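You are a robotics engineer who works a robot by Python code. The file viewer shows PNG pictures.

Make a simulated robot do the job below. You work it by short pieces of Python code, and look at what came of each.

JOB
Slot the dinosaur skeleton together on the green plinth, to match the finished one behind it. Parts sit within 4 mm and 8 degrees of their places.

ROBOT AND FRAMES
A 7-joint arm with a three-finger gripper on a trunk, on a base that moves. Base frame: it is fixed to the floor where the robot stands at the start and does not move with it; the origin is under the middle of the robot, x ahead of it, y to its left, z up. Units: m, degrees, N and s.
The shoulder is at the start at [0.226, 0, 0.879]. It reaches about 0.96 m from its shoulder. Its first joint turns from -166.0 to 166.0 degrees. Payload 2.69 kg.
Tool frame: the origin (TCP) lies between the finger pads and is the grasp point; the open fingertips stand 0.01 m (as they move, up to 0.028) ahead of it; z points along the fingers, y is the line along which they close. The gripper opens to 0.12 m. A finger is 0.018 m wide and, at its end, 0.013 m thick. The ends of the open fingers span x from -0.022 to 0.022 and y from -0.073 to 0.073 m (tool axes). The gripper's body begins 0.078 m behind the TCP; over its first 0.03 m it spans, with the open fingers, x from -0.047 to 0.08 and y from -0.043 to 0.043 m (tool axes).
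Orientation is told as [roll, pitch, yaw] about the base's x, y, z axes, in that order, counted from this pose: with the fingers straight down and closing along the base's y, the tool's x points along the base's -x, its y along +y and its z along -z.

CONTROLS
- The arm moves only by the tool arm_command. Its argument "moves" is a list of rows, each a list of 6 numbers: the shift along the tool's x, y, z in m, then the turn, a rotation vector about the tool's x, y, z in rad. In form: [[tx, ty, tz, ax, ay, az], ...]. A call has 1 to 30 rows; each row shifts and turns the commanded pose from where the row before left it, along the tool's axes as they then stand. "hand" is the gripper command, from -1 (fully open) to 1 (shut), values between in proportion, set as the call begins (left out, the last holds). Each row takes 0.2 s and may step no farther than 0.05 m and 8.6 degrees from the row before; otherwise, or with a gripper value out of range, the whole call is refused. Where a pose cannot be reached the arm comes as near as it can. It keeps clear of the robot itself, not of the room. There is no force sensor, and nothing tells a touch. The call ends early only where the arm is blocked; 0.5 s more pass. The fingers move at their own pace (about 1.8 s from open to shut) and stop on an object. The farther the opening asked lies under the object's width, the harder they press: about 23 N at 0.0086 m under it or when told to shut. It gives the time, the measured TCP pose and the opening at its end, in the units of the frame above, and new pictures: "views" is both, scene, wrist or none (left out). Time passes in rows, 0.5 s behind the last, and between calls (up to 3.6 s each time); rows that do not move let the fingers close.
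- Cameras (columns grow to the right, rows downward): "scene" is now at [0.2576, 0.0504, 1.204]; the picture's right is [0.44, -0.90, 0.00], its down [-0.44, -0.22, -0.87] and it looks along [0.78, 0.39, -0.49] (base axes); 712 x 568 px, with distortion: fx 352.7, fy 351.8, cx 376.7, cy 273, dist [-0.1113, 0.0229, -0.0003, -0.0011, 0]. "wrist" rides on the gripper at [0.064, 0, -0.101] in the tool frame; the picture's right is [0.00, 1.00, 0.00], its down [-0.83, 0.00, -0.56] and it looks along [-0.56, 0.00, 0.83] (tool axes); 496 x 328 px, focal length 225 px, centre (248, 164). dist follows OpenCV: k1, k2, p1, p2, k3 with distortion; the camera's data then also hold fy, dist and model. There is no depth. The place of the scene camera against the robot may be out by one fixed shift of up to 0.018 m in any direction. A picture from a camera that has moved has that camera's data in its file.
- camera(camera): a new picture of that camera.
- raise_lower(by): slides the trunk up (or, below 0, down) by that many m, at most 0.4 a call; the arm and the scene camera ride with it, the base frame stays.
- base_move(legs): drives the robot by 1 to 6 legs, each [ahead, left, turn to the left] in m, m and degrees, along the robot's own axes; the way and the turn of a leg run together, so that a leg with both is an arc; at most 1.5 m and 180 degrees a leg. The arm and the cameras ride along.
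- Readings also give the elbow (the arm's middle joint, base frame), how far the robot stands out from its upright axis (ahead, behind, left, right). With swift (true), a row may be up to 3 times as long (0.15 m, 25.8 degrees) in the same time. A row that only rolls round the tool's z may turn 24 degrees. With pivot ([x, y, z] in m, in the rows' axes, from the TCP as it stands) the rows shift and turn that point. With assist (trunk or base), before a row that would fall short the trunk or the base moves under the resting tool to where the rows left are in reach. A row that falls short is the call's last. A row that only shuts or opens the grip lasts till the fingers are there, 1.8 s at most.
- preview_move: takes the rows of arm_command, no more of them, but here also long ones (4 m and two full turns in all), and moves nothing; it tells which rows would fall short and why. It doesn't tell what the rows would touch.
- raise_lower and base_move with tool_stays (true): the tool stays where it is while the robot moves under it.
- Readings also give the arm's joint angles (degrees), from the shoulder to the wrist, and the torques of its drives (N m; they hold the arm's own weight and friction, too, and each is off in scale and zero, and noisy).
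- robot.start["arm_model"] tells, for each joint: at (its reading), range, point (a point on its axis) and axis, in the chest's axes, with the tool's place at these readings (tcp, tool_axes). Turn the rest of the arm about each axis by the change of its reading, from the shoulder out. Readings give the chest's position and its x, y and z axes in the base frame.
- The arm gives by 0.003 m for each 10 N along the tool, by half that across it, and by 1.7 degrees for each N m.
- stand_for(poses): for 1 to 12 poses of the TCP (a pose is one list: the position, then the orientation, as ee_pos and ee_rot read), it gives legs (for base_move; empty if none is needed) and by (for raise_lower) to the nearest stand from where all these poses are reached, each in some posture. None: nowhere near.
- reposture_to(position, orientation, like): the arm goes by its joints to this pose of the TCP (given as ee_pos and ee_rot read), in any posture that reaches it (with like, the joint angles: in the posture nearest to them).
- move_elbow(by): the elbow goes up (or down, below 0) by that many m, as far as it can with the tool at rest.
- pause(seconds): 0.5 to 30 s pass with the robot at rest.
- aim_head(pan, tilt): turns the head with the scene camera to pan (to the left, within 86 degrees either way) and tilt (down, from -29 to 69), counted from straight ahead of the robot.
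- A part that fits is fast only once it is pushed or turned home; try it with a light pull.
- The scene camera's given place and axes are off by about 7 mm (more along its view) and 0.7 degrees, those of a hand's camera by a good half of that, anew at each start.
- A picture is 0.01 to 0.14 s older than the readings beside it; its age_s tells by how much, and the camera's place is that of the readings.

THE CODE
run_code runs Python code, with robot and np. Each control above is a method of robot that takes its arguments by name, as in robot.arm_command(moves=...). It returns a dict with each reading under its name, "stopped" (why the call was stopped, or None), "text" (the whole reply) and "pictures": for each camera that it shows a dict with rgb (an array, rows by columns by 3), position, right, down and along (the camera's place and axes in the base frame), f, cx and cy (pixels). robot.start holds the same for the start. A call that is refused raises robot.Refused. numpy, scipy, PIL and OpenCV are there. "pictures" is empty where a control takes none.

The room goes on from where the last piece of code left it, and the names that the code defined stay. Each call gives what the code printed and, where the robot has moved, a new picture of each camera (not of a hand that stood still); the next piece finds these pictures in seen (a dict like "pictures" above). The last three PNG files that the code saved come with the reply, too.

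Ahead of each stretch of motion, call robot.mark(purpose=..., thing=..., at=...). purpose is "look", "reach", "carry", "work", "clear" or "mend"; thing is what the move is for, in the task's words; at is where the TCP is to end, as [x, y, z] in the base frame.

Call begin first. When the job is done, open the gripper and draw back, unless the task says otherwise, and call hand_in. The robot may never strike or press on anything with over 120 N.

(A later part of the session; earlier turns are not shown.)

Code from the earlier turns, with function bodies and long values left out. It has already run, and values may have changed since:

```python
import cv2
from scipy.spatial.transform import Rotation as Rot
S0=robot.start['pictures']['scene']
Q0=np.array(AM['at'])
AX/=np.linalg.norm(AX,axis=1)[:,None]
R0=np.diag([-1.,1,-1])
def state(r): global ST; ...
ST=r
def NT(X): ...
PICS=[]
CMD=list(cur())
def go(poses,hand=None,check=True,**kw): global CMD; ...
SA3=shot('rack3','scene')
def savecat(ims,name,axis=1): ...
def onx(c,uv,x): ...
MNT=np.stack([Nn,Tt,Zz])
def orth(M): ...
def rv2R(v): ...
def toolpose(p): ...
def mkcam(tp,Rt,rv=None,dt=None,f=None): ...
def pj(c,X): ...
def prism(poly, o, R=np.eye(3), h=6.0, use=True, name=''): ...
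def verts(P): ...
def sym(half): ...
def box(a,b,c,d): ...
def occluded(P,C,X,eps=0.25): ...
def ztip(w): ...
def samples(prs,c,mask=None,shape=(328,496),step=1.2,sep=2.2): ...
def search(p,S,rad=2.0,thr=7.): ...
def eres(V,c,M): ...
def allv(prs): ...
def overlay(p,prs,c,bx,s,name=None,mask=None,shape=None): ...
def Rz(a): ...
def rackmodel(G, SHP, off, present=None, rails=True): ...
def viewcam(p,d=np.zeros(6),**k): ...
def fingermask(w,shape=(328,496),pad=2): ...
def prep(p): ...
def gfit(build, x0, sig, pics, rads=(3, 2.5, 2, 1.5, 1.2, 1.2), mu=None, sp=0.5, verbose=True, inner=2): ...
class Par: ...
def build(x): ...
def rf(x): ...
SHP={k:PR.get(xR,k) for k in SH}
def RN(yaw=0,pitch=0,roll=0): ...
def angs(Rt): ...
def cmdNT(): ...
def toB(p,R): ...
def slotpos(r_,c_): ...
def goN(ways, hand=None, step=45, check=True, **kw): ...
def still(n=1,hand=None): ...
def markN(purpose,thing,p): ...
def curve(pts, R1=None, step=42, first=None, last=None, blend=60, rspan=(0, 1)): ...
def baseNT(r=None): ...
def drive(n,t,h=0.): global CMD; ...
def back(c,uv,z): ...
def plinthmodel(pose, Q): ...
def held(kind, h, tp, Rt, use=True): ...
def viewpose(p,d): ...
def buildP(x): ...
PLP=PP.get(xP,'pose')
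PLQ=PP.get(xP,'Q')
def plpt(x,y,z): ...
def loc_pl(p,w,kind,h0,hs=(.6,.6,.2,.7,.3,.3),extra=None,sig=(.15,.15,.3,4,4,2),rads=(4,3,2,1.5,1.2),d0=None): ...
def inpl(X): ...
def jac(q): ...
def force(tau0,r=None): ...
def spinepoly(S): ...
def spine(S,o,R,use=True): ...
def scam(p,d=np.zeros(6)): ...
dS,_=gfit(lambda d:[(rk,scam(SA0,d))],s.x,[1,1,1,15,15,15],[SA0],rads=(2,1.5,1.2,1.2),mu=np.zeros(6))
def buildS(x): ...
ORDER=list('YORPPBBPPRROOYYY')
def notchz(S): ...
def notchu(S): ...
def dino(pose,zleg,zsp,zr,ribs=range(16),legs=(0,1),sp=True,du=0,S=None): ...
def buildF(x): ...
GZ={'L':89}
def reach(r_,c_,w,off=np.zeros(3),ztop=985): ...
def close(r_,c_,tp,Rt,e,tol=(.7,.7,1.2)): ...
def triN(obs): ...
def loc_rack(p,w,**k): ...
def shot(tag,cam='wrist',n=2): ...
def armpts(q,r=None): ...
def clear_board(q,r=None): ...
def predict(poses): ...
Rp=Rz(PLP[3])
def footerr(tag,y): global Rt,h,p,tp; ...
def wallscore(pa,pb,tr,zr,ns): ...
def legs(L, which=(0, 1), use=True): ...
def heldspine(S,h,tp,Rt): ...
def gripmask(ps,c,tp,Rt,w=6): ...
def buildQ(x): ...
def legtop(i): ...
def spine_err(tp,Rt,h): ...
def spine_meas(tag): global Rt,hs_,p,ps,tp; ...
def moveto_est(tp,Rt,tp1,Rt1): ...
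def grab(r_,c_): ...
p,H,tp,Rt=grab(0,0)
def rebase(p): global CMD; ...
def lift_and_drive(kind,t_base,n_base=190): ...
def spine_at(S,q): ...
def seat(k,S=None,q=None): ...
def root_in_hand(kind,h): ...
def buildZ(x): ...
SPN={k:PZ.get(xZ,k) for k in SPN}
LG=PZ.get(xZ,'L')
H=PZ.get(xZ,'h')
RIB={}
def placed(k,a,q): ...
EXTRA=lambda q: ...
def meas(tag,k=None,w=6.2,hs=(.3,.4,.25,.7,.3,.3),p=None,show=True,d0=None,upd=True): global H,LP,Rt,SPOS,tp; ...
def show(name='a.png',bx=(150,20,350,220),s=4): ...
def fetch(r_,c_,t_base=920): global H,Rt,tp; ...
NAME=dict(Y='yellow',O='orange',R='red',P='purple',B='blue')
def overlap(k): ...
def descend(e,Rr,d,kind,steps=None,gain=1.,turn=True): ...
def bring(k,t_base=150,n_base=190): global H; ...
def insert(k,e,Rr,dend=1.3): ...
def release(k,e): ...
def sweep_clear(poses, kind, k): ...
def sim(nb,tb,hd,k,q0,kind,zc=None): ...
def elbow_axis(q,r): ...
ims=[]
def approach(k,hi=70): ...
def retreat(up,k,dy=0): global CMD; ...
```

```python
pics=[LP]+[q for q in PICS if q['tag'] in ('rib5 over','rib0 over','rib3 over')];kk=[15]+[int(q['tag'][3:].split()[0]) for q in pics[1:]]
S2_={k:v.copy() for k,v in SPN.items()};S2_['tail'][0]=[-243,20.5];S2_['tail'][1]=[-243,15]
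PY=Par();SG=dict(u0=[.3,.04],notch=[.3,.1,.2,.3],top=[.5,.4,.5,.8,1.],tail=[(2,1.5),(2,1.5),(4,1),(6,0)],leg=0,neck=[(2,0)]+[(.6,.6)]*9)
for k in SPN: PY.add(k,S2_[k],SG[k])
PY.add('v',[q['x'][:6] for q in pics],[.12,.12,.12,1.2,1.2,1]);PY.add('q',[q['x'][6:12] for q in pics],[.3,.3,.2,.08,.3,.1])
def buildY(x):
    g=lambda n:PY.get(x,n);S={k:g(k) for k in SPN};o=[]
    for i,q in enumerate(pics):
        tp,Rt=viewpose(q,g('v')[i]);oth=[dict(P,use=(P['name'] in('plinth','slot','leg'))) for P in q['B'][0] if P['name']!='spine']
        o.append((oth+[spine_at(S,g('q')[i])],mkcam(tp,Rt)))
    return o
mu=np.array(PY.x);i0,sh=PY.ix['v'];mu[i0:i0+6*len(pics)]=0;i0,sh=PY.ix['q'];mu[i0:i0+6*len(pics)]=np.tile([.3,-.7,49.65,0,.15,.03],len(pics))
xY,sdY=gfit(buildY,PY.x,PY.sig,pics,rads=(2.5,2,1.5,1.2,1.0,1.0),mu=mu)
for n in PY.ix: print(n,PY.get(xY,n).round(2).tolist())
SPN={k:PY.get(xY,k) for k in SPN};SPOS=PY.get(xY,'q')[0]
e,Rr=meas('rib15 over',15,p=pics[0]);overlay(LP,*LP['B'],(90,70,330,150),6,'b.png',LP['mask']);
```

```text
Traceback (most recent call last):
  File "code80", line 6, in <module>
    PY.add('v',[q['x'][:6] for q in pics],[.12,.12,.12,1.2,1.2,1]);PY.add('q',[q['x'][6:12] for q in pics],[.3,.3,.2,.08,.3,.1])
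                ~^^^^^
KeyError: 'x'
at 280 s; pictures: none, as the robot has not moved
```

```python
pics=[LP]+[q for q in PICS if q['tag'] in ('rib5 over','rib0 over','rib3 over') and 'x' in q];print([q['tag'] for q in pics])
PY=Par()
for k in SPN: PY.add(k,S2_[k],SG[k])
PY.add('v',[q['x'][:6] for q in pics],[.12,.12,.12,1.2,1.2,1]);PY.add('q',[q['x'][6:12] for q in pics],[.3,.3,.2,.08,.3,.1])
def buildY(x):
    g=lambda n:PY.get(x,n);S={k:g(k) for k in SPN};o=[]
    for i,q in enumerate(pics):
        tp,Rt=viewpose(q,g('v')[i]);oth=[dict(P,use=(P['name'] in('plinth','slot','leg'))) for P in q['B'][0] if P['name']!='spine']
        o.append((oth+[spine_at(S,g('q')[i])],mkcam(tp,Rt)))
    return o
mu=np.array(PY.x);i0,sh=PY.ix['v'];mu[i0:i0+6*len(pics)]=0;i0,sh=PY.ix['q'];mu[i0:i0+6*len(pics)]=np.tile([.3,-.7,49.65,0,.15,.03],len(pics))
xY,sdY=gfit(buildY,PY.x,PY.sig,pics,rads=(2.5,2,1.5,1.2,1.0,1.0),mu=mu)
for n in PY.ix: print(n,PY.get(xY,n).round(2).tolist())
SPN={k:PY.get(xY,k) for k in SPN};SPOS=PY.get(xY,'q')[0]
e,Rr=meas('rib15 over',15,p=pics[0]);overlay(LP,*LP['B'],(90,70,330,150),6,'b.png',LP['mask']);
```

```text
['rib15 over', 'rib0 over', 'rib3 over', 'rib5 over']
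2.5 6616 med 0.163 | 2 6586 med 0.161 | 1.5 6569 med 0.159 | 1.2 6533 med 0.155 | 1.0 6513 med 0.155 | 1.0 6515 med 0.155 | 
u0 [121.21, 22.03]
notch [8.81, 3.22, 4.85, 1.58]
top [31.2, 31.92, 30.33, 27.12, 24.11]
tail [[-242.89, 20.68], [-242.68, 14.66], [-212.09, 5.24], [-86.41, 0.0]]
leg [66.18, 7.91, 3.3, 4.96, 3.24]
neck [[91.07, 0.0], [134.6, 11.48], [161.53, 29.71], [173.44, 54.13], [173.64, 69.9], [171.92, 72.4], [151.59, 72.29], [149.61, 70.14], [149.66, 53.91], [135.52, 33.77]]
v [[-0.02, -0.01, 0.12, 0.47, -0.09, -0.0], [0.01, -0.04, 0.02, 0.41, 0.06, 0.1], [0.03, 0.03, 0.04, 0.72, -0.95, -0.41], [0.01, 0.01, 0.05, 0.01, -0.43, -0.57]]
q [[0.34, -0.95, 49.59, 0.0, -0.12, 0.13], [0.1, -0.46, 49.8, 0.01, -0.06, -0.03], [0.22, -0.56, 49.61, -0.0, 0.13, 0.01], [0.36, -0.68, 49.64, -0.03, 0.03, 0.05]]
  rib15 over d [ 0.  -0.1  0.2  0.2 -0.3  0. ] spine [ 0.55 -1.08 49.32  0.07 -0.23  0.23] med 0.15 n 1417
   root-seat [ 0.15 -0.42 26.7 ] lean [ 0.28  0.41 -0.18] hand [ 0.16  0.1  64.18 -0.2   0.23  0.08]
at 280 s; pictures: b.png
```

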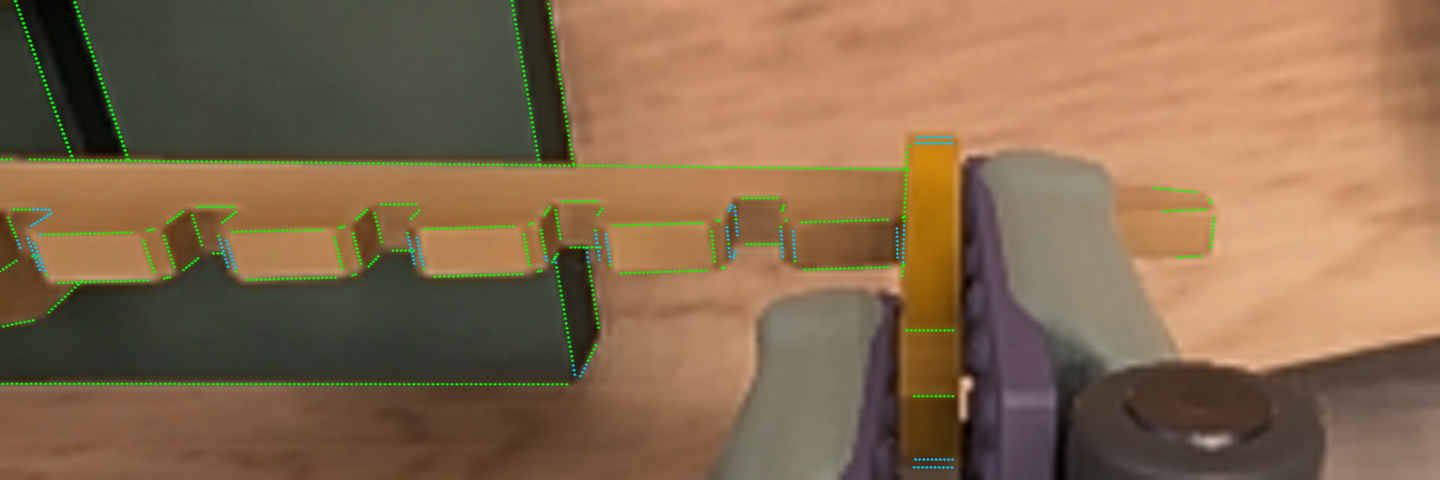

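```python
REST=SPOS.copy()
def insert(k,e,Rr,dend=1.3):
    global REST
    REST=SPOS.copy()
    kind=ORDER[k];markN("work","%s rib into notch %d"%(NAME[kind],k+1),seat(k)+[0,0,GZ[kind]-SHP[kind][0,1]])
    assert meas.med<.23 and np.abs(e[:2]).max()<6
    ov=overlap(k);G=np.array([.65,.85,1])
    if ov>18 and abs(e[1])>1.4:
        descend(e*G,Rr,ov+3,kind);e,Rr=meas('rib%d over2'%k,k)
    cp,cR=cmdNT();a=np.array(Rr)*(np.abs(Rr)>.7)*.7;dR=Rp@rv2R(-a)@Rp.T;r=Rt@root_in_hand(kind,H);D=e[2]-16.5
    c1=cp-Rp@[e[0]*G[0],e[1]*G[1],D]+(r-dR@r);n=max(1,int(np.ceil(D/6.5)))
    go([toB(c1+[0,0,D*f],dR@cR) for f in np.linspace(1-min(2.5/D,.5),0,n+1)],check=False);e,Rr=meas('rib%d mouth'%k,k)
    tau0=ST['joint torques']
    if abs(e[0])>2.2 or abs(e[1])>1.2:
        descend(e,Rr,15.,kind,gain=.85,turn=False);e,Rr=meas('rib%d mouth2'%k,k)
    assert abs(e[0])<2.2 and abs(e[1])<1.2 and meas.med<.23
    cp,cR=cmdNT();c1=cp-Rp@[e[0]*.75,e[1]*.85,e[2]-dend];D=e[2]-dend
    go([toB(c1+[0,0,D*f],cR) for f in (.9,.62,.3,0)],check=False)
    e,Rr=meas('rib%d in'%k,k);print('   force',force(tau0))
    return e,Rr
e,Rr=insert(15,e,Rr,2.2);show(bx=(0,30,330,190),s=2.5);overlay(LP,*LP['B'],(90,70,330,170),6,'b.png',LP['mask']);
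```

```text
t 280.9 NT [1.0645 0.3363 0.9081] err mm [-0.1 -1.3  0.6] rot [0.0, 0.2, -2.0] grip 0.0061 q [13.8, 101.6, -90.6, 56.8, -79.8, 95.8, -123.1] elbow [0.78 0.11 1.1 ] 
  rib15 mouth d [ 0.1 -0.2  0.1 -1.4  0.  -0.1] spine [ 0.59 -1.13 49.19  0.14 -0.21  0.3 ] med 0.18 n 1432
   root-seat [-0.39 -0.38 16.79] lean [ 0.11  0.31 -0.1 ] hand [ 0.14  0.09 64.18 -0.09  0.25  0.07]
t 282.0 NT [1.0654 0.3364 0.8919] err mm [ 0.4 -1.5 -1. ] rot [0.0, 0.2, -2.0] grip 0.0061 q [14.0, 100.5, -91.2, 57.3, -80.4, 94.7, -122.9] elbow [0.78 0.11 1.09] 
  rib15 in d [ 0.1  0.  -0.  -0.1 -0.1 -0.1] spine [ 0.64 -1.1  49.25  0.14 -0.15  0.08] med 0.17 n 1695
   root-seat [ 0.54 -0.05  2.  ] lean [ 0.01  0.5  -0.06] hand [ 0.13  0.05 64.17 -0.05  0.25  0.07]
   force [ 0.1 -0.1 -0.1]
at 282 s; pictures: scene, wrist, a.png, b.png
```

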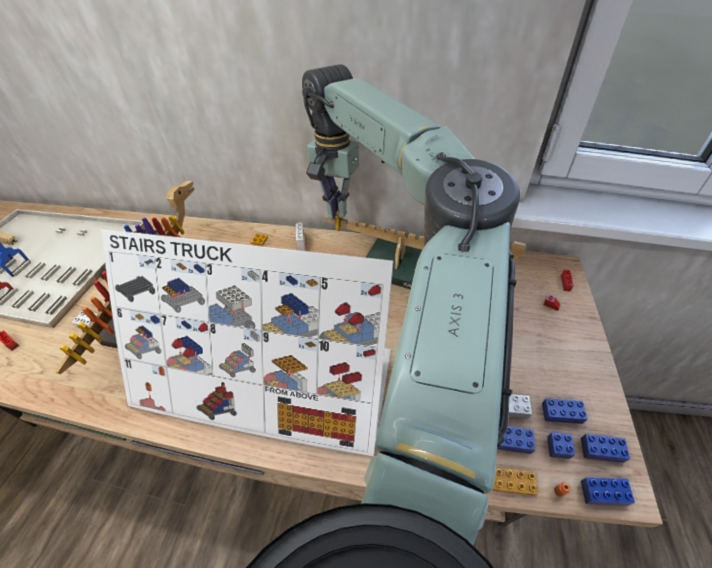

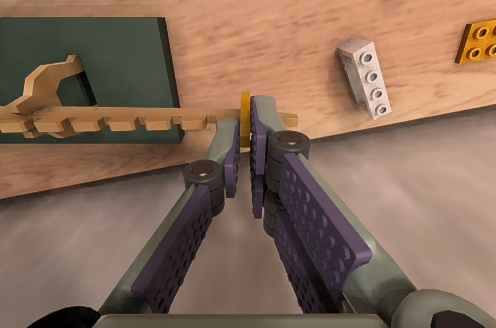

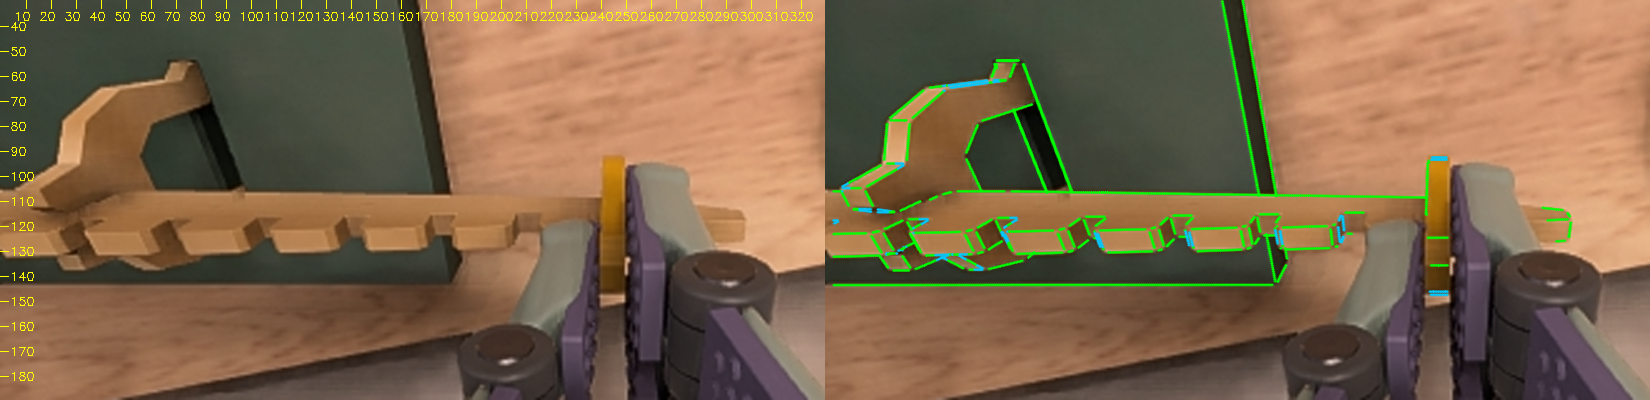

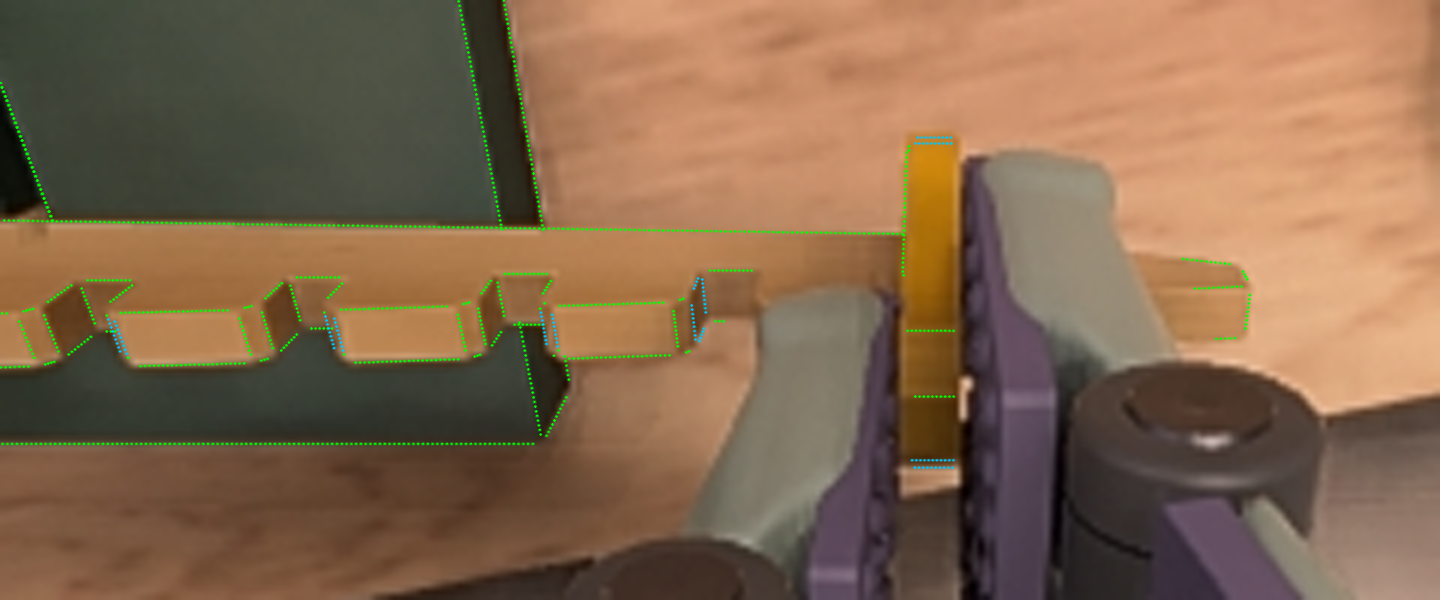

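```python
release(15,e);fetch(1,6,950)
```

```text
t 282.8 NT [1.0653 0.3366 0.8922] err mm [ 0.3 -1.3 -0.7] rot [0.1, 0.2, -2.0] grip 0.0099 q [14.0, 100.5, -91.2, 57.3, -80.4, 94.7, -122.9] elbow [0.78 0.11 1.09] 
  rib15 open d [ 0.1 -0.1  0.1 -0.6 -0.1 -0. ] spine [ 0.82 -1.4  49.13  0.04 -0.2   0.17] med 0.16 n 1525
   ribs lean,side,dz: {0: [-0.0, -0.0, -0.0], 1: [-0.0, -0.0, 0.0], 2: [0.0, -0.0, 0.0], 3: [0.0, -0.0, -0.0], 4: [0.0, -0.0, -0.0], 5: [-0.0, -0.0, 0.0], 15: [0.0, 0.5, 0.5]}
   blade off centre -0.33
predicted q [  39.  112.  -75.   86.  -68.  106. -122.] elbow [ 712.  -19. 1174.] least distance of arm axis to board 99
t 285.3 NT [0.9423 0.2364 1.0525] err mm [ 0.2 -0.6  2.5] rot [0.0, -0.3, 6.4] grip 0.0099 q [39.2, 112.6, -74.6, 85.6, -68.0, 105.7, -122.4] elbow [ 0.71 -0.02  1.18] 
  after 15 d [ 0.1 -0.1 -0.  -0.2 -1.5 -0.4] spine [ 0.64 -1.15 49.16 -0.09  0.27 -0.06] med 0.14 n 1613
   ribs lean,side,dz: {0: [-0.1, -0.4, -0.3], 1: [0.2, -0.1, 0.2], 2: [0.1, -0.2, 0.2], 3: [0.1, -0.1, -0.2], 4: [-0.0, -0.1, -0.3], 5: [-0.1, 0.0, -0.4], 15: [-0.0, 0.2, 0.3]}
t 291.7 base [197.  928.3  -0.7] tool [ 934.8  987.  1050.3] vs [ 935.  988. 1050.] ang [ 0.1 -0.1 -6.1] [ 0.    0.   -5.75] grip 0.0099 
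predicted q [  14.  100.  -93.   95.  -80.   86. -101.] elbow [ 775.  867. 1092.] least distance of arm axis to board 218
t 294.5 NT [0.8791 1.2148 0.8383] err mm [ 1.4  1.9 -0.8] rot [0.0, 0.1, 10.2] grip 0.022 q [13.7, 99.8, -92.7, 93.9, -80.1, 86.7, -101.0] elbow [0.78 0.87 1.09] 
rack fit d [-0.04  0.03 -0.01  0.1   0.03 -1.06] n 3084 med 0.2
part in tool [ 0.2  -1.85 76.03] [ 0.13  0.18 -0.13]
t 295.2 NT [0.8789 1.2134 0.8274] err mm [1.7 2.2 0.3] rot [0.0, 0.1, 10.2] grip 0.022 q [13.8, 99.0, -93.6, 94.2, -81.0, 85.8, -100.9] elbow [0.78 0.87 1.08] 
t 296.4 NT [0.8789 1.2135 0.8274] err mm [1.7 2.3 0.3] rot [0.0, 0.1, 10.2] grip 0.0063 q [13.8, 99.0, -93.6, 94.2, -81.1, 85.8, -100.9] elbow [0.78 0.87 1.08] 
in hand [ 0.08 -0.61 64.29 -0.38  0.13 -0.21] shift in rack [0.54 0.26 0.06 0.52 0.26 0.06] med 0.2 grip 0.0063
at 296 s; pictures: scene, wrist, c.png, a.png, b.png
```

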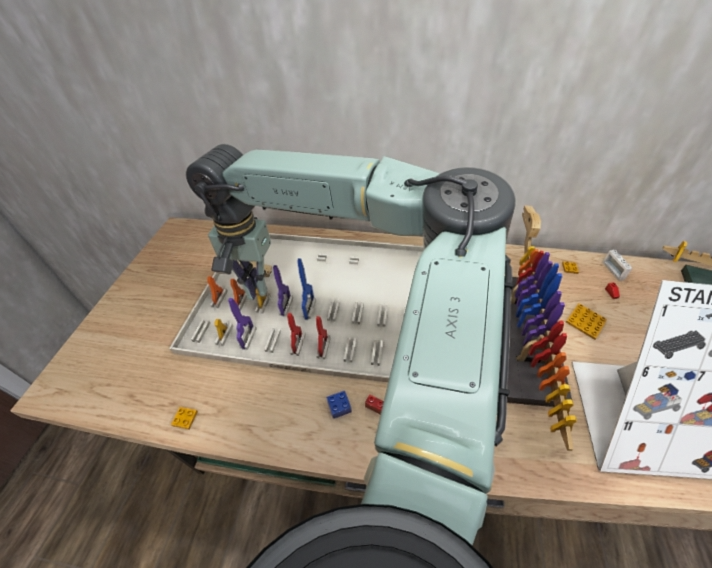

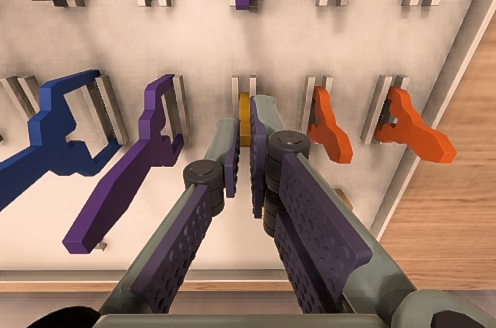

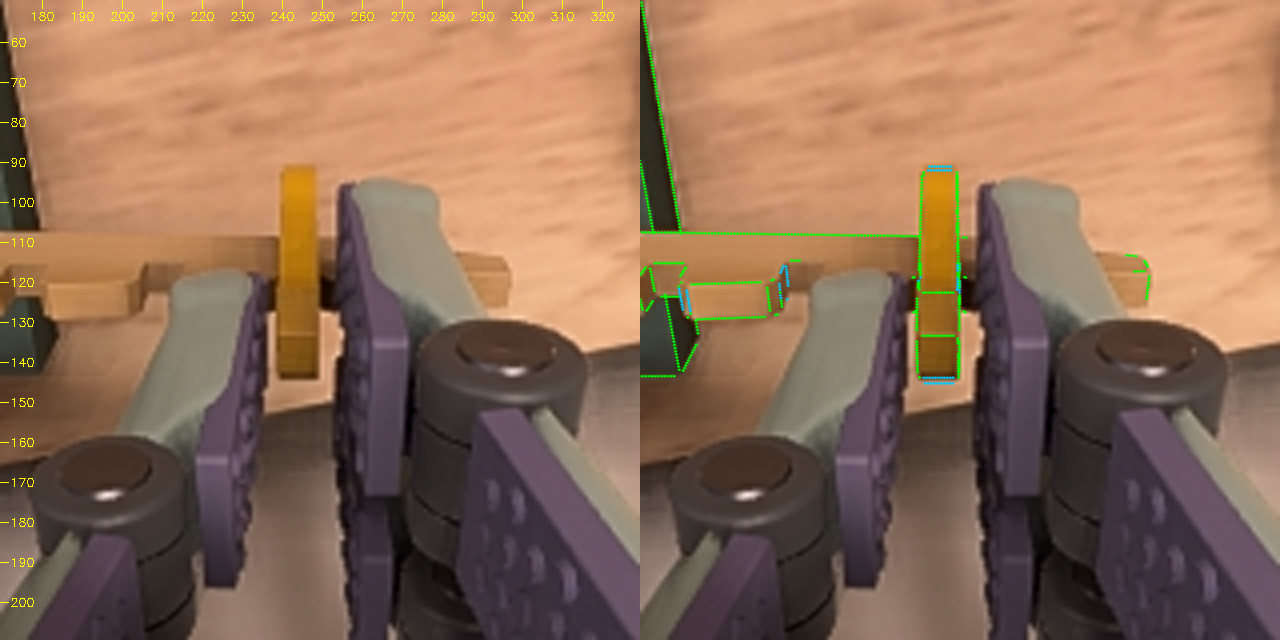

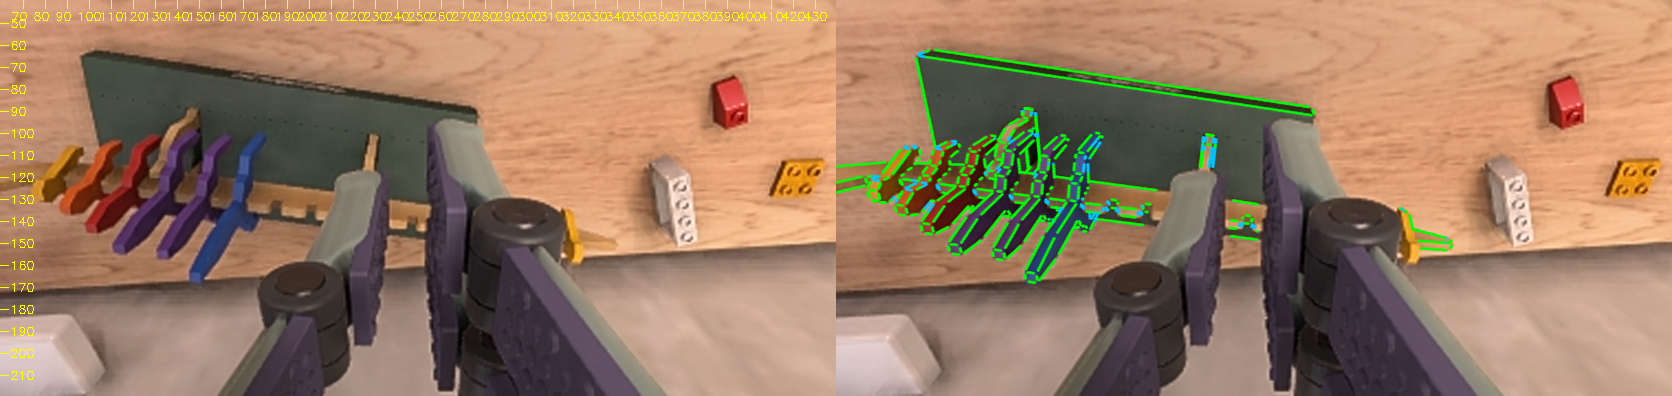

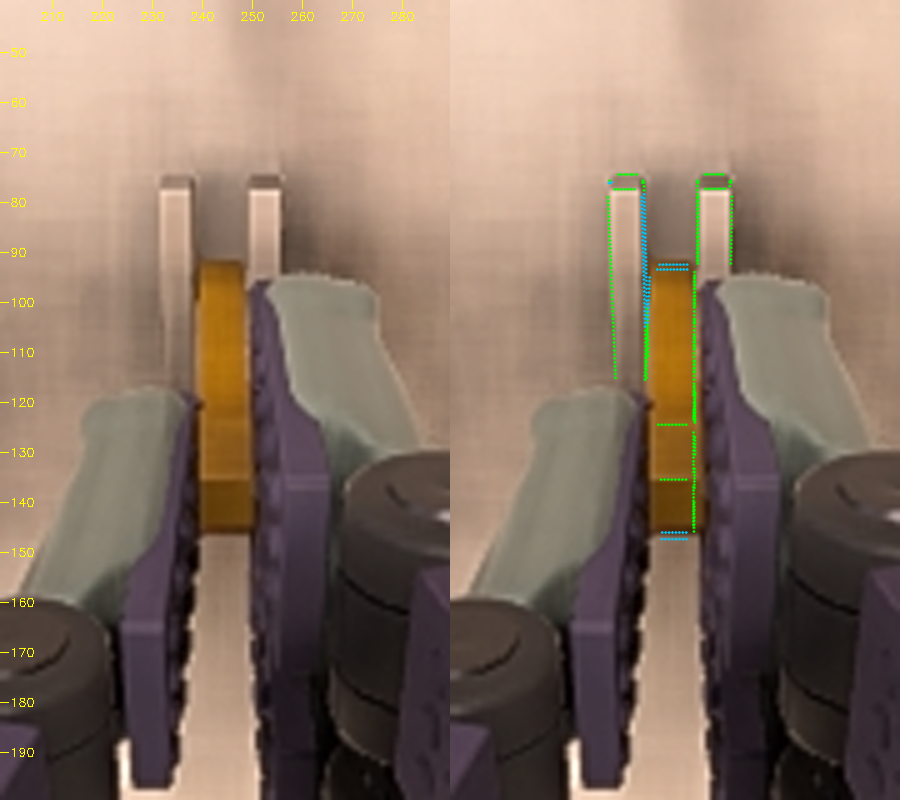

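```python
def meas(tag,k=None,w=6.2,hs=(.3,.4,.25,.7,.3,.3),p=None,d0=None,upd=True):
    global tp,Rt,H,SPOS,LP
    p=p or shot(tag);p['mask']=fingermask(w,pad=1);ks=sorted(RIB);base=plinthmodel(PLP,PLQ);kind=ORDER[k] if k is not None else None
    def hh(y): h=y.copy();h[1]=y[1]-np.radians(y[3])*(y[2]-20);return h
    def b(x):
        tp,Rt=viewpose(p,x[:6]);q=x[6:12];L=LG.copy();L[:,3]=x[18:20]
        prs=base+legs(L)+[spine_at(SPN,q)]+[placed(j,x[20+3*i:23+3*i],q) for i,j in enumerate(ks)]+EXTRA(q)
        return [(prs+([held(kind,hh(x[12:18]),tp,Rt)] if kind else []),mkcam(tp,Rt))]
    h0=H.copy();h0[1]=0.;hs=np.array(hs);hs[1]=.15
    x0=np.r_[np.zeros(6) if d0 is None else d0,SPOS,h0,LG[:,3],np.ravel([RIB[j] for j in ks])];mu=x0.copy();mu[:6]=0;mu[6:12]=(SPOS+[.3,-.8,49.6,0,.1,.05])/2
    for i,j in enumerate(ks): mu[20+3*i:23+3*i]*=.5
    sig=np.r_[.15,.15,.2,2,2,1.5,.4,.7,.3,.25,.7,.25,hs if kind else np.zeros(6),.7,.7,np.tile([1.5,1.,.8],len(ks))]
    x,sd=gfit(b,x0,sig,[p],rads=(4,3,2.5,2,1.5,1.2,1.2,1.0),mu=mu,verbose=False)
    tp,Rt=viewpose(p,x[:6]);q=x[6:12];p['B']=b(x)[0];p['x']=x;LP=p;med=np.median(np.abs(gfit.last['rr']))
    if upd:
        SPOS=q.copy();LG[:,3]=x[18:20]
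        for i,j in enumerate(ks): RIB[j]=x[20+3*i:23+3*i].copy()
    print(' ',tag,'d',x[:6].round(1),'spine',q.round(2),'med',med.round(2),'n',len(gfit.last['rr']))
    near=[j for j in ks if k is None or abs(j-k)<=2]
    if near: print('   ribs lean,side,dz:',{j:x[20+3*ks.index(j):23+3*ks.index(j)].round(1).tolist() for j in near})
    meas.med=med
    if kind:
        h=hh(x[12:18]);e=Rp.T@(tp+Rt@root_in_hand(kind,h)-seat(k,q=q));Rr=Rot.from_matrix((spine_at(SPN,q)['R']@Rz(90)).T@Rt@rv2R(h[3:])@R0).as_euler('xyz',degrees=True)
        if upd: H=h.copy()
        print('   root-seat',e.round(2),'lean',Rr.round(2),'hand',h.round(2));return e,Rr
e,Rr=bring(14,140,200);e,Rr=insert(14,e,Rr,2.2);show(bx=(150,60,330,190),s=4.5)
```

```text
t 299.1 NT [0.9367 0.9754 1.0429] err mm [-0.3  1.9  0.9] rot [0.2, 0.3, 10.3] grip 0.0063 q [40.4, 110.6, -74.0, 86.2, -69.4, 106.4, -128.9] elbow [0.7  0.73 1.17] 
t 305.6 base [201.2 138.5   0.6] tool [ 938.9  208.  1042.5] vs [ 939.6  206.9 1042. ] ang [-0.   0.2  1.2] [0.   0.   1.62] grip 0.0063 
  carry d [ 0.  -0.1 -0.1  0.2 -0.5  0.1] spine [ 0.46 -1.15 49.37 -0.1   0.2  -0.06] med 0.13 n 1616
   ribs lean,side,dz: {15: [0.1, 0.1, 0.1]}
   root-seat [ -94.94 -131.89  151.91] lean [-0.33  0.07 14.25] hand [ 0.08 -0.4  64.29  0.48  0.13 -0.23]
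sweep clearance 16.1
predicted q [  15.  100.  -90.   58.  -82.   95. -123.] elbow [ 780.   90. 1090.] least distance of arm axis to board 107
t 307.4 NT [1.0613 0.3163 0.919 ] err mm [1.2 0.8 0. ] rot [-0.2, -0.1, -2.1] grip 0.0063 q [13.6, 101.9, -89.5, 55.5, -80.6, 97.2, -124.2] elbow [0.78 0.1  1.11] 
overlap with neighbour 9.7 board 113
  rib14 over d [-0.  -0.1 -0.1  1.   0.4 -1. ] spine [ 0.39 -1.11 49.51  0.01  0.03 -0.07] med 0.14 n 1915
   ribs lean,side,dz: {15: [-0.0, 0.1, -0.2]}
   root-seat [ 1.94  0.76 27.35] lean [-0.58  0.01  0.3 ] hand [ 0.06 -0.36 64.28  0.43  0.14 -0.23]
t 308.3 NT [1.0599 0.3132 0.9081] err mm [ 1.2 -1.9 -0. ] rot [-0.2, -0.1, -2.1] grip 0.0063 q [14.6, 101.1, -89.7, 57.4, -80.9, 96.3, -123.4] elbow [0.78 0.09 1.1 ] 
  rib14 mouth d [-0.   0.1  0.1 -0.4 -1.1 -1.5] spine [ 0.58 -1.1  49.28 -0.04  0.23  0.15] med 0.18 n 1941
   ribs lean,side,dz: {15: [0.2, -0.0, -0.5]}
   root-seat [ 0.69 -2.9  16.42] lean [-0.95 -0.16  0.22] hand [ 0.05 -0.68 64.28  0.87  0.15 -0.24]
t 308.8 NT [1.0596 0.3161 0.9074] err mm [ 1.  -1.5  0.7] rot [-0.2, -0.1, -2.1] grip 0.0063 q [14.3, 101.0, -89.8, 57.4, -80.9, 96.2, -123.2] elbow [0.78 0.09 1.1 ] 
  rib14 mouth2 d [ 0.1 -0.1  0.1 -0.4 -0.6 -0.9] spine [ 0.44 -1.05 49.41  0.05 -0.03  0.33] med 0.17 n 1564
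   ribs lean,side,dz: {15: [-0.3, 0.0, -0.4]}
   root-seat [ 0.17 -0.07 14.97] lean [-1.3  -0.04  0.02] hand [ 0.05 -0.89 64.28  1.16  0.16 -0.22]
t 310.1 NT [1.0602 0.3165 0.8947] err mm [ 1.7 -1.2  0.7] rot [-0.1, -0.1, -2.1] grip 0.0063 q [14.5, 100.1, -90.3, 57.9, -81.4, 95.2, -123.0] elbow [0.78 0.09 1.09] 
  rib14 in d [ 0.1 -0.2  0.1  1.7 -0.1 -1. ] spine [ 0.52 -0.57 49.45  0.1  -0.17  0.39] med 0.17 n 1561
   ribs lean,side,dz: {15: [-0.8, -0.1, -0.4]}
   root-seat [ 0.8  -0.14  3.11] lean [-1.38  0.13 -0.1 ] hand [ 0.04 -0.93 64.28  1.25  0.16 -0.18]
   force [-0.1  0.2 -0. ]
at 310 s; pictures: scene, wrist, a.png
```

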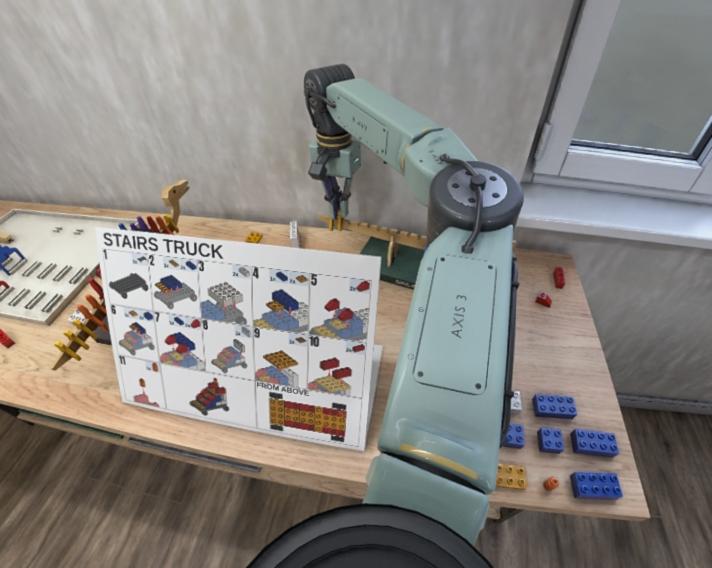

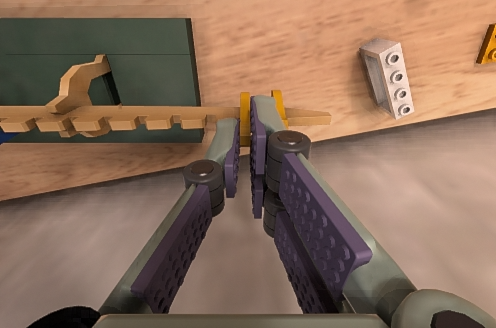

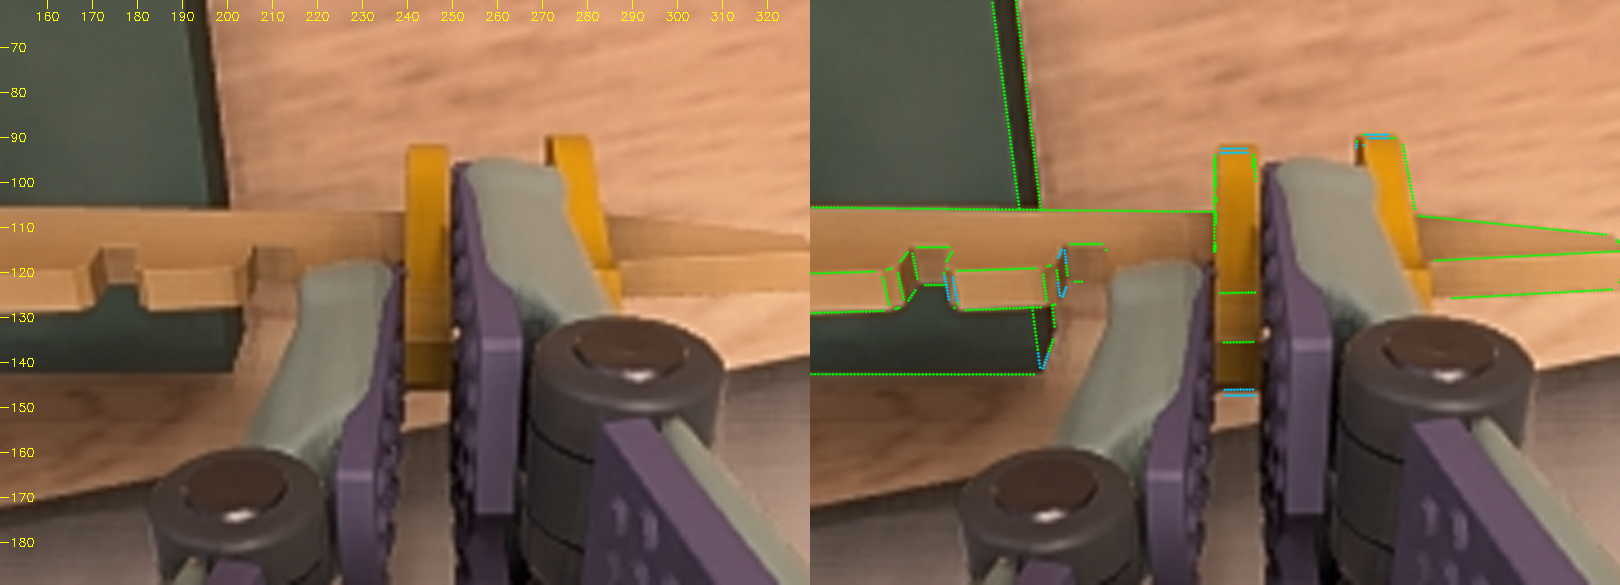

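```python
release(14,e);fetch(0,7,950)
```

```text
t 310.7 NT [1.0603 0.3164 0.8944] err mm [ 1.7 -1.3  0.4] rot [-0.1, -0.1, -2.1] grip 0.0101 q [14.5, 100.1, -90.3, 57.9, -81.4, 95.2, -123.0] elbow [0.78 0.09 1.09] 
  rib14 open d [ 0.1 -0.2  0.1  1.7 -0.1 -1.3] spine [ 0.55 -0.83 49.45  0.14 -0.2   0.44] med 0.18 n 1639
   ribs lean,side,dz: {0: [0.0, -0.0, -0.0], 1: [0.0, -0.0, 0.0], 2: [0.0, -0.0, 0.0], 3: [0.0, -0.0, -0.0], 4: [0.0, -0.0, -0.0], 5: [-0.1, 0.1, -0.0], 14: [-0.4, 0.1, 0.1], 15: [-0.7, -0.0, -0.3]}
   blade off centre -0.47
predicted q [  39.  112.  -74.   86.  -69.  107. -122.] elbow [ 707.  -37. 1170.] least distance of arm axis to board 109
t 313.3 NT [0.9363 0.2206 1.0516] err mm [-0.   2.2  1.6] rot [-0.2, -0.2, 6.0] grip 0.0101 q [39.1, 111.8, -74.0, 86.1, -68.7, 106.4, -121.7] elbow [ 0.71 -0.04  1.17] 
  after 14 d [ 0.1 -0.  -0.  -0.2  0.7  0.3] spine [ 0.3  -0.81 49.49 -0.13  0.12  0.24] med 0.15 n 1575
   ribs lean,side,dz: {0: [-0.0, 0.0, -0.2], 1: [0.2, -0.1, -0.0], 2: [0.2, 0.0, 0.1], 3: [0.1, -0.1, -0.2], 4: [-0.1, -0.2, -0.3], 5: [-0.3, -0.2, -0.1], 14: [-0.2, 0.1, 0.1], 15: [0.0, 0.0, -0.3]}
t 320.3 base [185.8 985.6   0.1] tool [ 924.7 1056.6 1049.9] vs [ 924.8 1054.8 1050. ] ang [-0.1 -0.1 -5.2] [ 0.    0.   -4.47] grip 0.0101 
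predicted q [ 19. 102. -92. 110. -79.  84. -90.] elbow [ 759.  903. 1105.] least distance of arm axis to board 260
t 322.8 NT [0.7914 1.2645 0.8394] err mm [-1.   2.4  0.3] rot [-0.1, -0.1, 10.5] grip 0.022 q [18.6, 102.5, -92.0, 109.8, -79.0, 84.0, -89.3] elbow [0.76 0.91 1.11] 
rack fit d [ 0.09 -0.07  0.01  0.13 -0.09 -1.96] n 3095 med 0.18
part in tool [-1.43 -3.36 76.75] [-0.01 -0.11  0.01]
t 323.5 NT [0.7922 1.2587 0.8266] err mm [-1.8 -0.1  0.2] rot [-0.1, 0.0, 10.5] grip 0.022 q [19.4, 101.6, -93.2, 110.4, -80.2, 83.1, -89.5] elbow [0.76 0.9  1.1 ] 
t 324.5 NT [0.7933 1.2589 0.8264] err mm [-0.7  0.1 -0. ] rot [0.2, -0.1, 10.4] grip 0.0066 q [19.5, 101.6, -93.1, 110.4, -80.2, 83.0, -89.6] elbow [0.76 0.9  1.1 ] 
in hand [ 0.15  1.06 64.42 -0.78  0.34 -0.07] shift in rack [ 0.28 -0.45  0.04  1.03  0.2   0.12] med 0.2 grip 0.0066
at 325 s; pictures: scene, wrist, c.png, a.png, b.png
```

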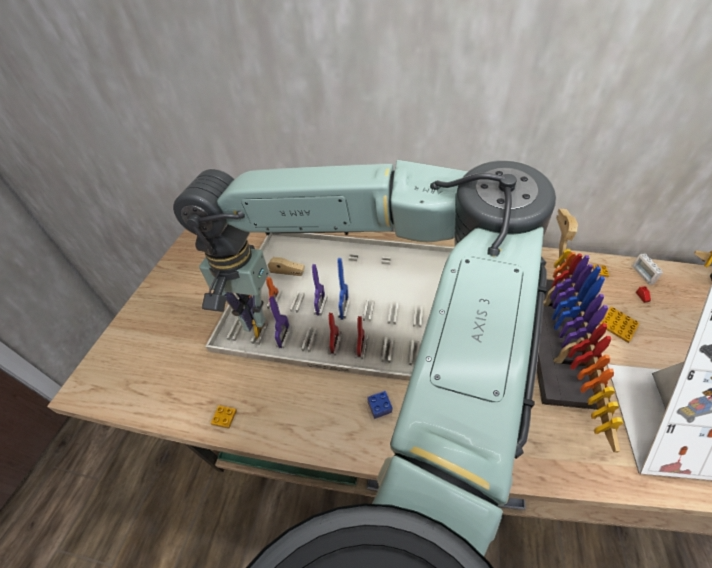

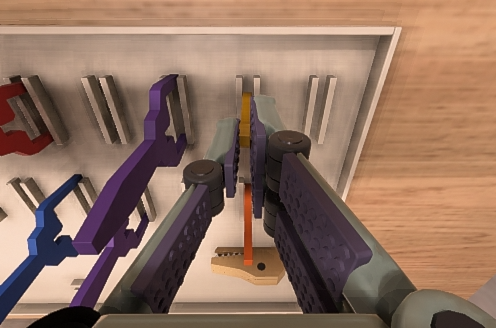

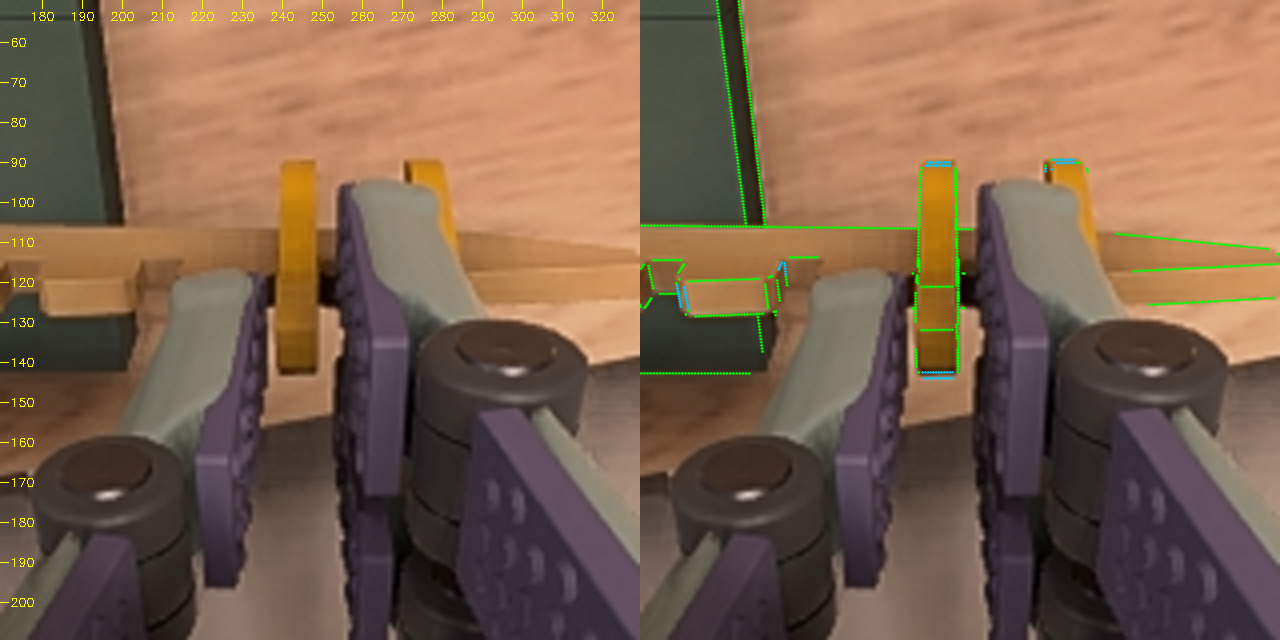

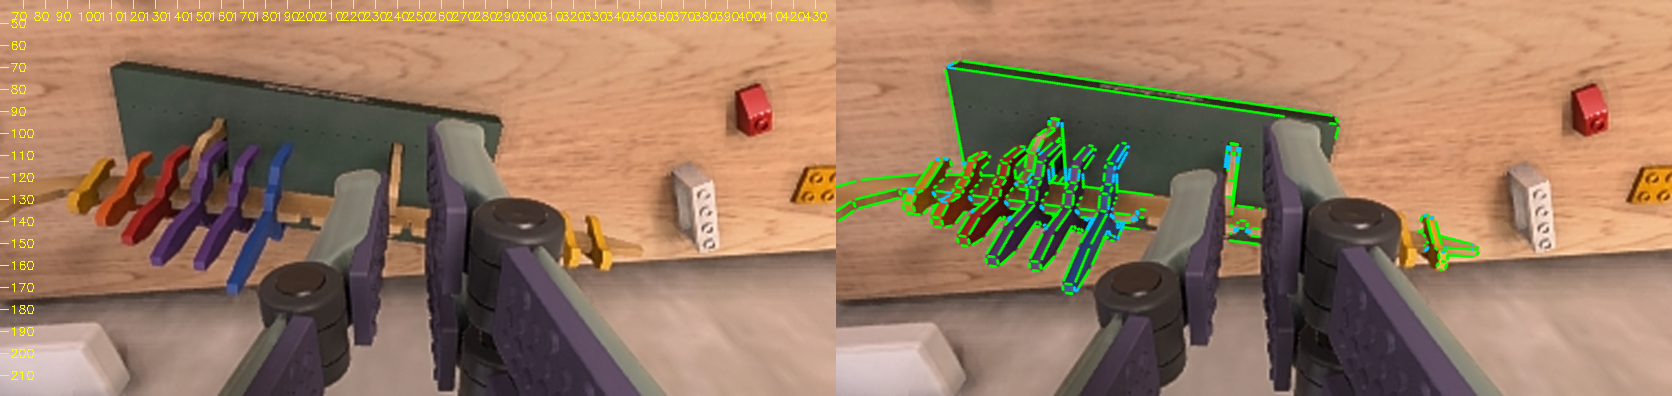

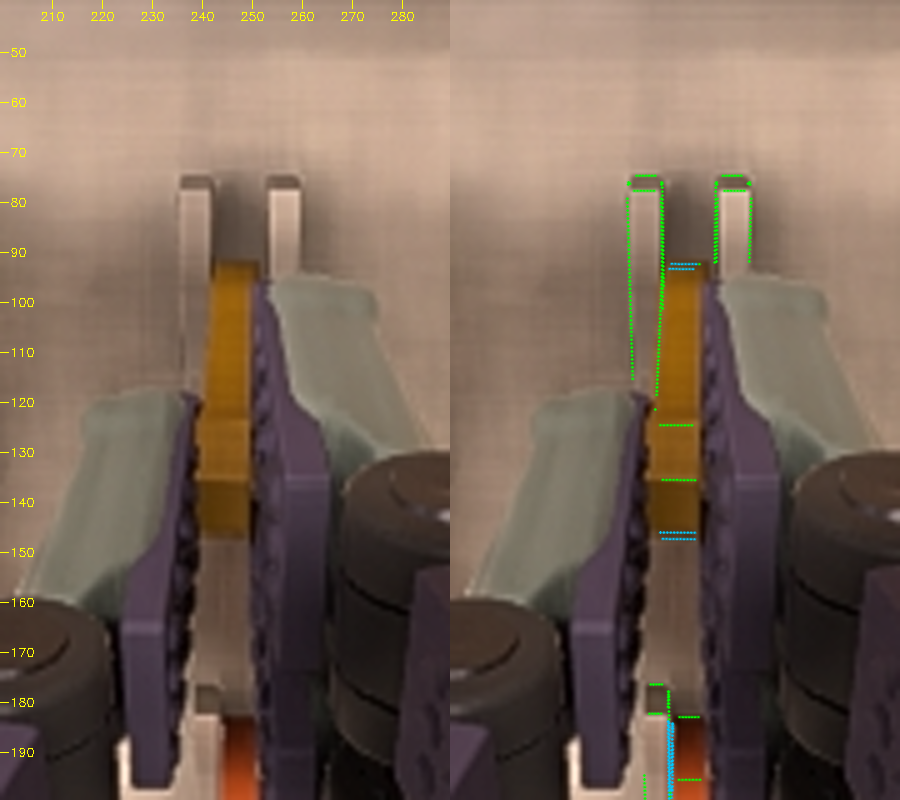

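```python
e,Rr=bring(13,140,200)
e,Rr=insert(13,e,Rr,2.2)
show()
```

```text
t 327.3 NT [0.9267 1.0316 1.0372] err mm [ 0.8  0.7 -4.8] rot [0.0, -0.1, 10.4] grip 0.006 q [42.2, 109.6, -73.3, 87.5, -70.3, 106.7, -128.5] elbow [0.69 0.79 1.16] 
t 334.1 base [204.5 132.9   0.3] tool [ 942.   178.9 1038.6] vs [ 941.9  179.4 1042. ] ang [ 0.  -0.1 -0.2] [0.  0.  0.1] grip 0.006 
  carry d [ 0.  -0.   0.  -0.2  0.1  0.4] spine [ 0.2  -0.76 49.53 -0.11  0.21  0.23] med 0.14 n 1600
   ribs lean,side,dz: {14: [-0.1, -0.3, 0.0], 15: [0.1, -0.1, -0.5]}
   root-seat [ -85.84 -136.78  146.42] lean [ 0.29 -0.01 12.39] hand [ 0.16  0.18 64.41 -0.24  0.34 -0.08]
sweep clearance 16.1
predicted q [  17.   99.  -89.   63.  -82.   95. -122.] elbow [ 781.   61. 1089.] least distance of arm axis to board 125
t 335.9 NT [1.0542 0.2939 0.9202] err mm [-0.1 -0.3 -0.1] rot [-0.2, 0.0, -2.0] grip 0.006 q [16.3, 101.7, -88.3, 60.3, -80.8, 97.5, -122.4] elbow [0.78 0.07 1.1 ] 
overlap with neighbour 9.6 board 130
  rib13 over d [-0.1 -0.   0.1  0.8 -1.  -0.7] spine [ 0.26 -0.92 49.6  -0.15  0.22  0.32] med 0.17 n 1793
   ribs lean,side,dz: {14: [0.0, 0.2, -0.2], 15: [0.1, -0.2, -0.7]}
   root-seat [ 0.3   0.78 26.73] lean [ 0.05  0.04 -0.04] hand [ 0.14  0.25 64.4  -0.31  0.36 -0.07]
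t 336.9 NT [1.0548 0.2946 0.9098] err mm [ 0.9  1.  -0.2] rot [-0.2, 0.0, -2.0] grip 0.006 q [16.9, 101.0, -88.6, 61.4, -81.1, 96.7, -122.1] elbow [0.78 0.07 1.1 ] 
  rib13 mouth d [ 0.  -0.1  0.   0.4 -0.3 -0.4] spine [ 0.34 -1.   49.68 -0.15 -0.17  0.21] med 0.17 n 1825
   ribs lean,side,dz: {14: [-0.2, 0.1, -0.1], 15: [0.2, -0.1, -0.7]}
   root-seat [-0.13 -0.65 16.7 ] lean [ 0.14  0.42 -0.05] hand [ 0.12  0.28 64.4  -0.35  0.37 -0.07]
t 338.1 NT [1.0559 0.294  0.8952] err mm [ 1.7 -0.1 -0.3] rot [-0.2, 0.0, -2.0] grip 0.006 q [17.0, 99.9, -89.3, 61.9, -81.7, 95.6, -121.9] elbow [0.78 0.07 1.09] 
  rib13 in d [-0.1 -0.   0.1 -0.6 -0.4 -0.7] spine [ 0.41 -1.06 49.63 -0.03 -0.09  0.29] med 0.18 n 1771
   ribs lean,side,dz: {14: [-0.2, 0.1, -0.0], 15: [0.0, -0.2, -0.6]}
   root-seat [0.61 0.07 1.96] lean [ 0.09  0.42 -0.05] hand [ 0.12  0.27 64.4  -0.36  0.37 -0.07]
   force [ 0.8  0.2 -0.9]
at 338 s; pictures: scene, wrist, a.png
```

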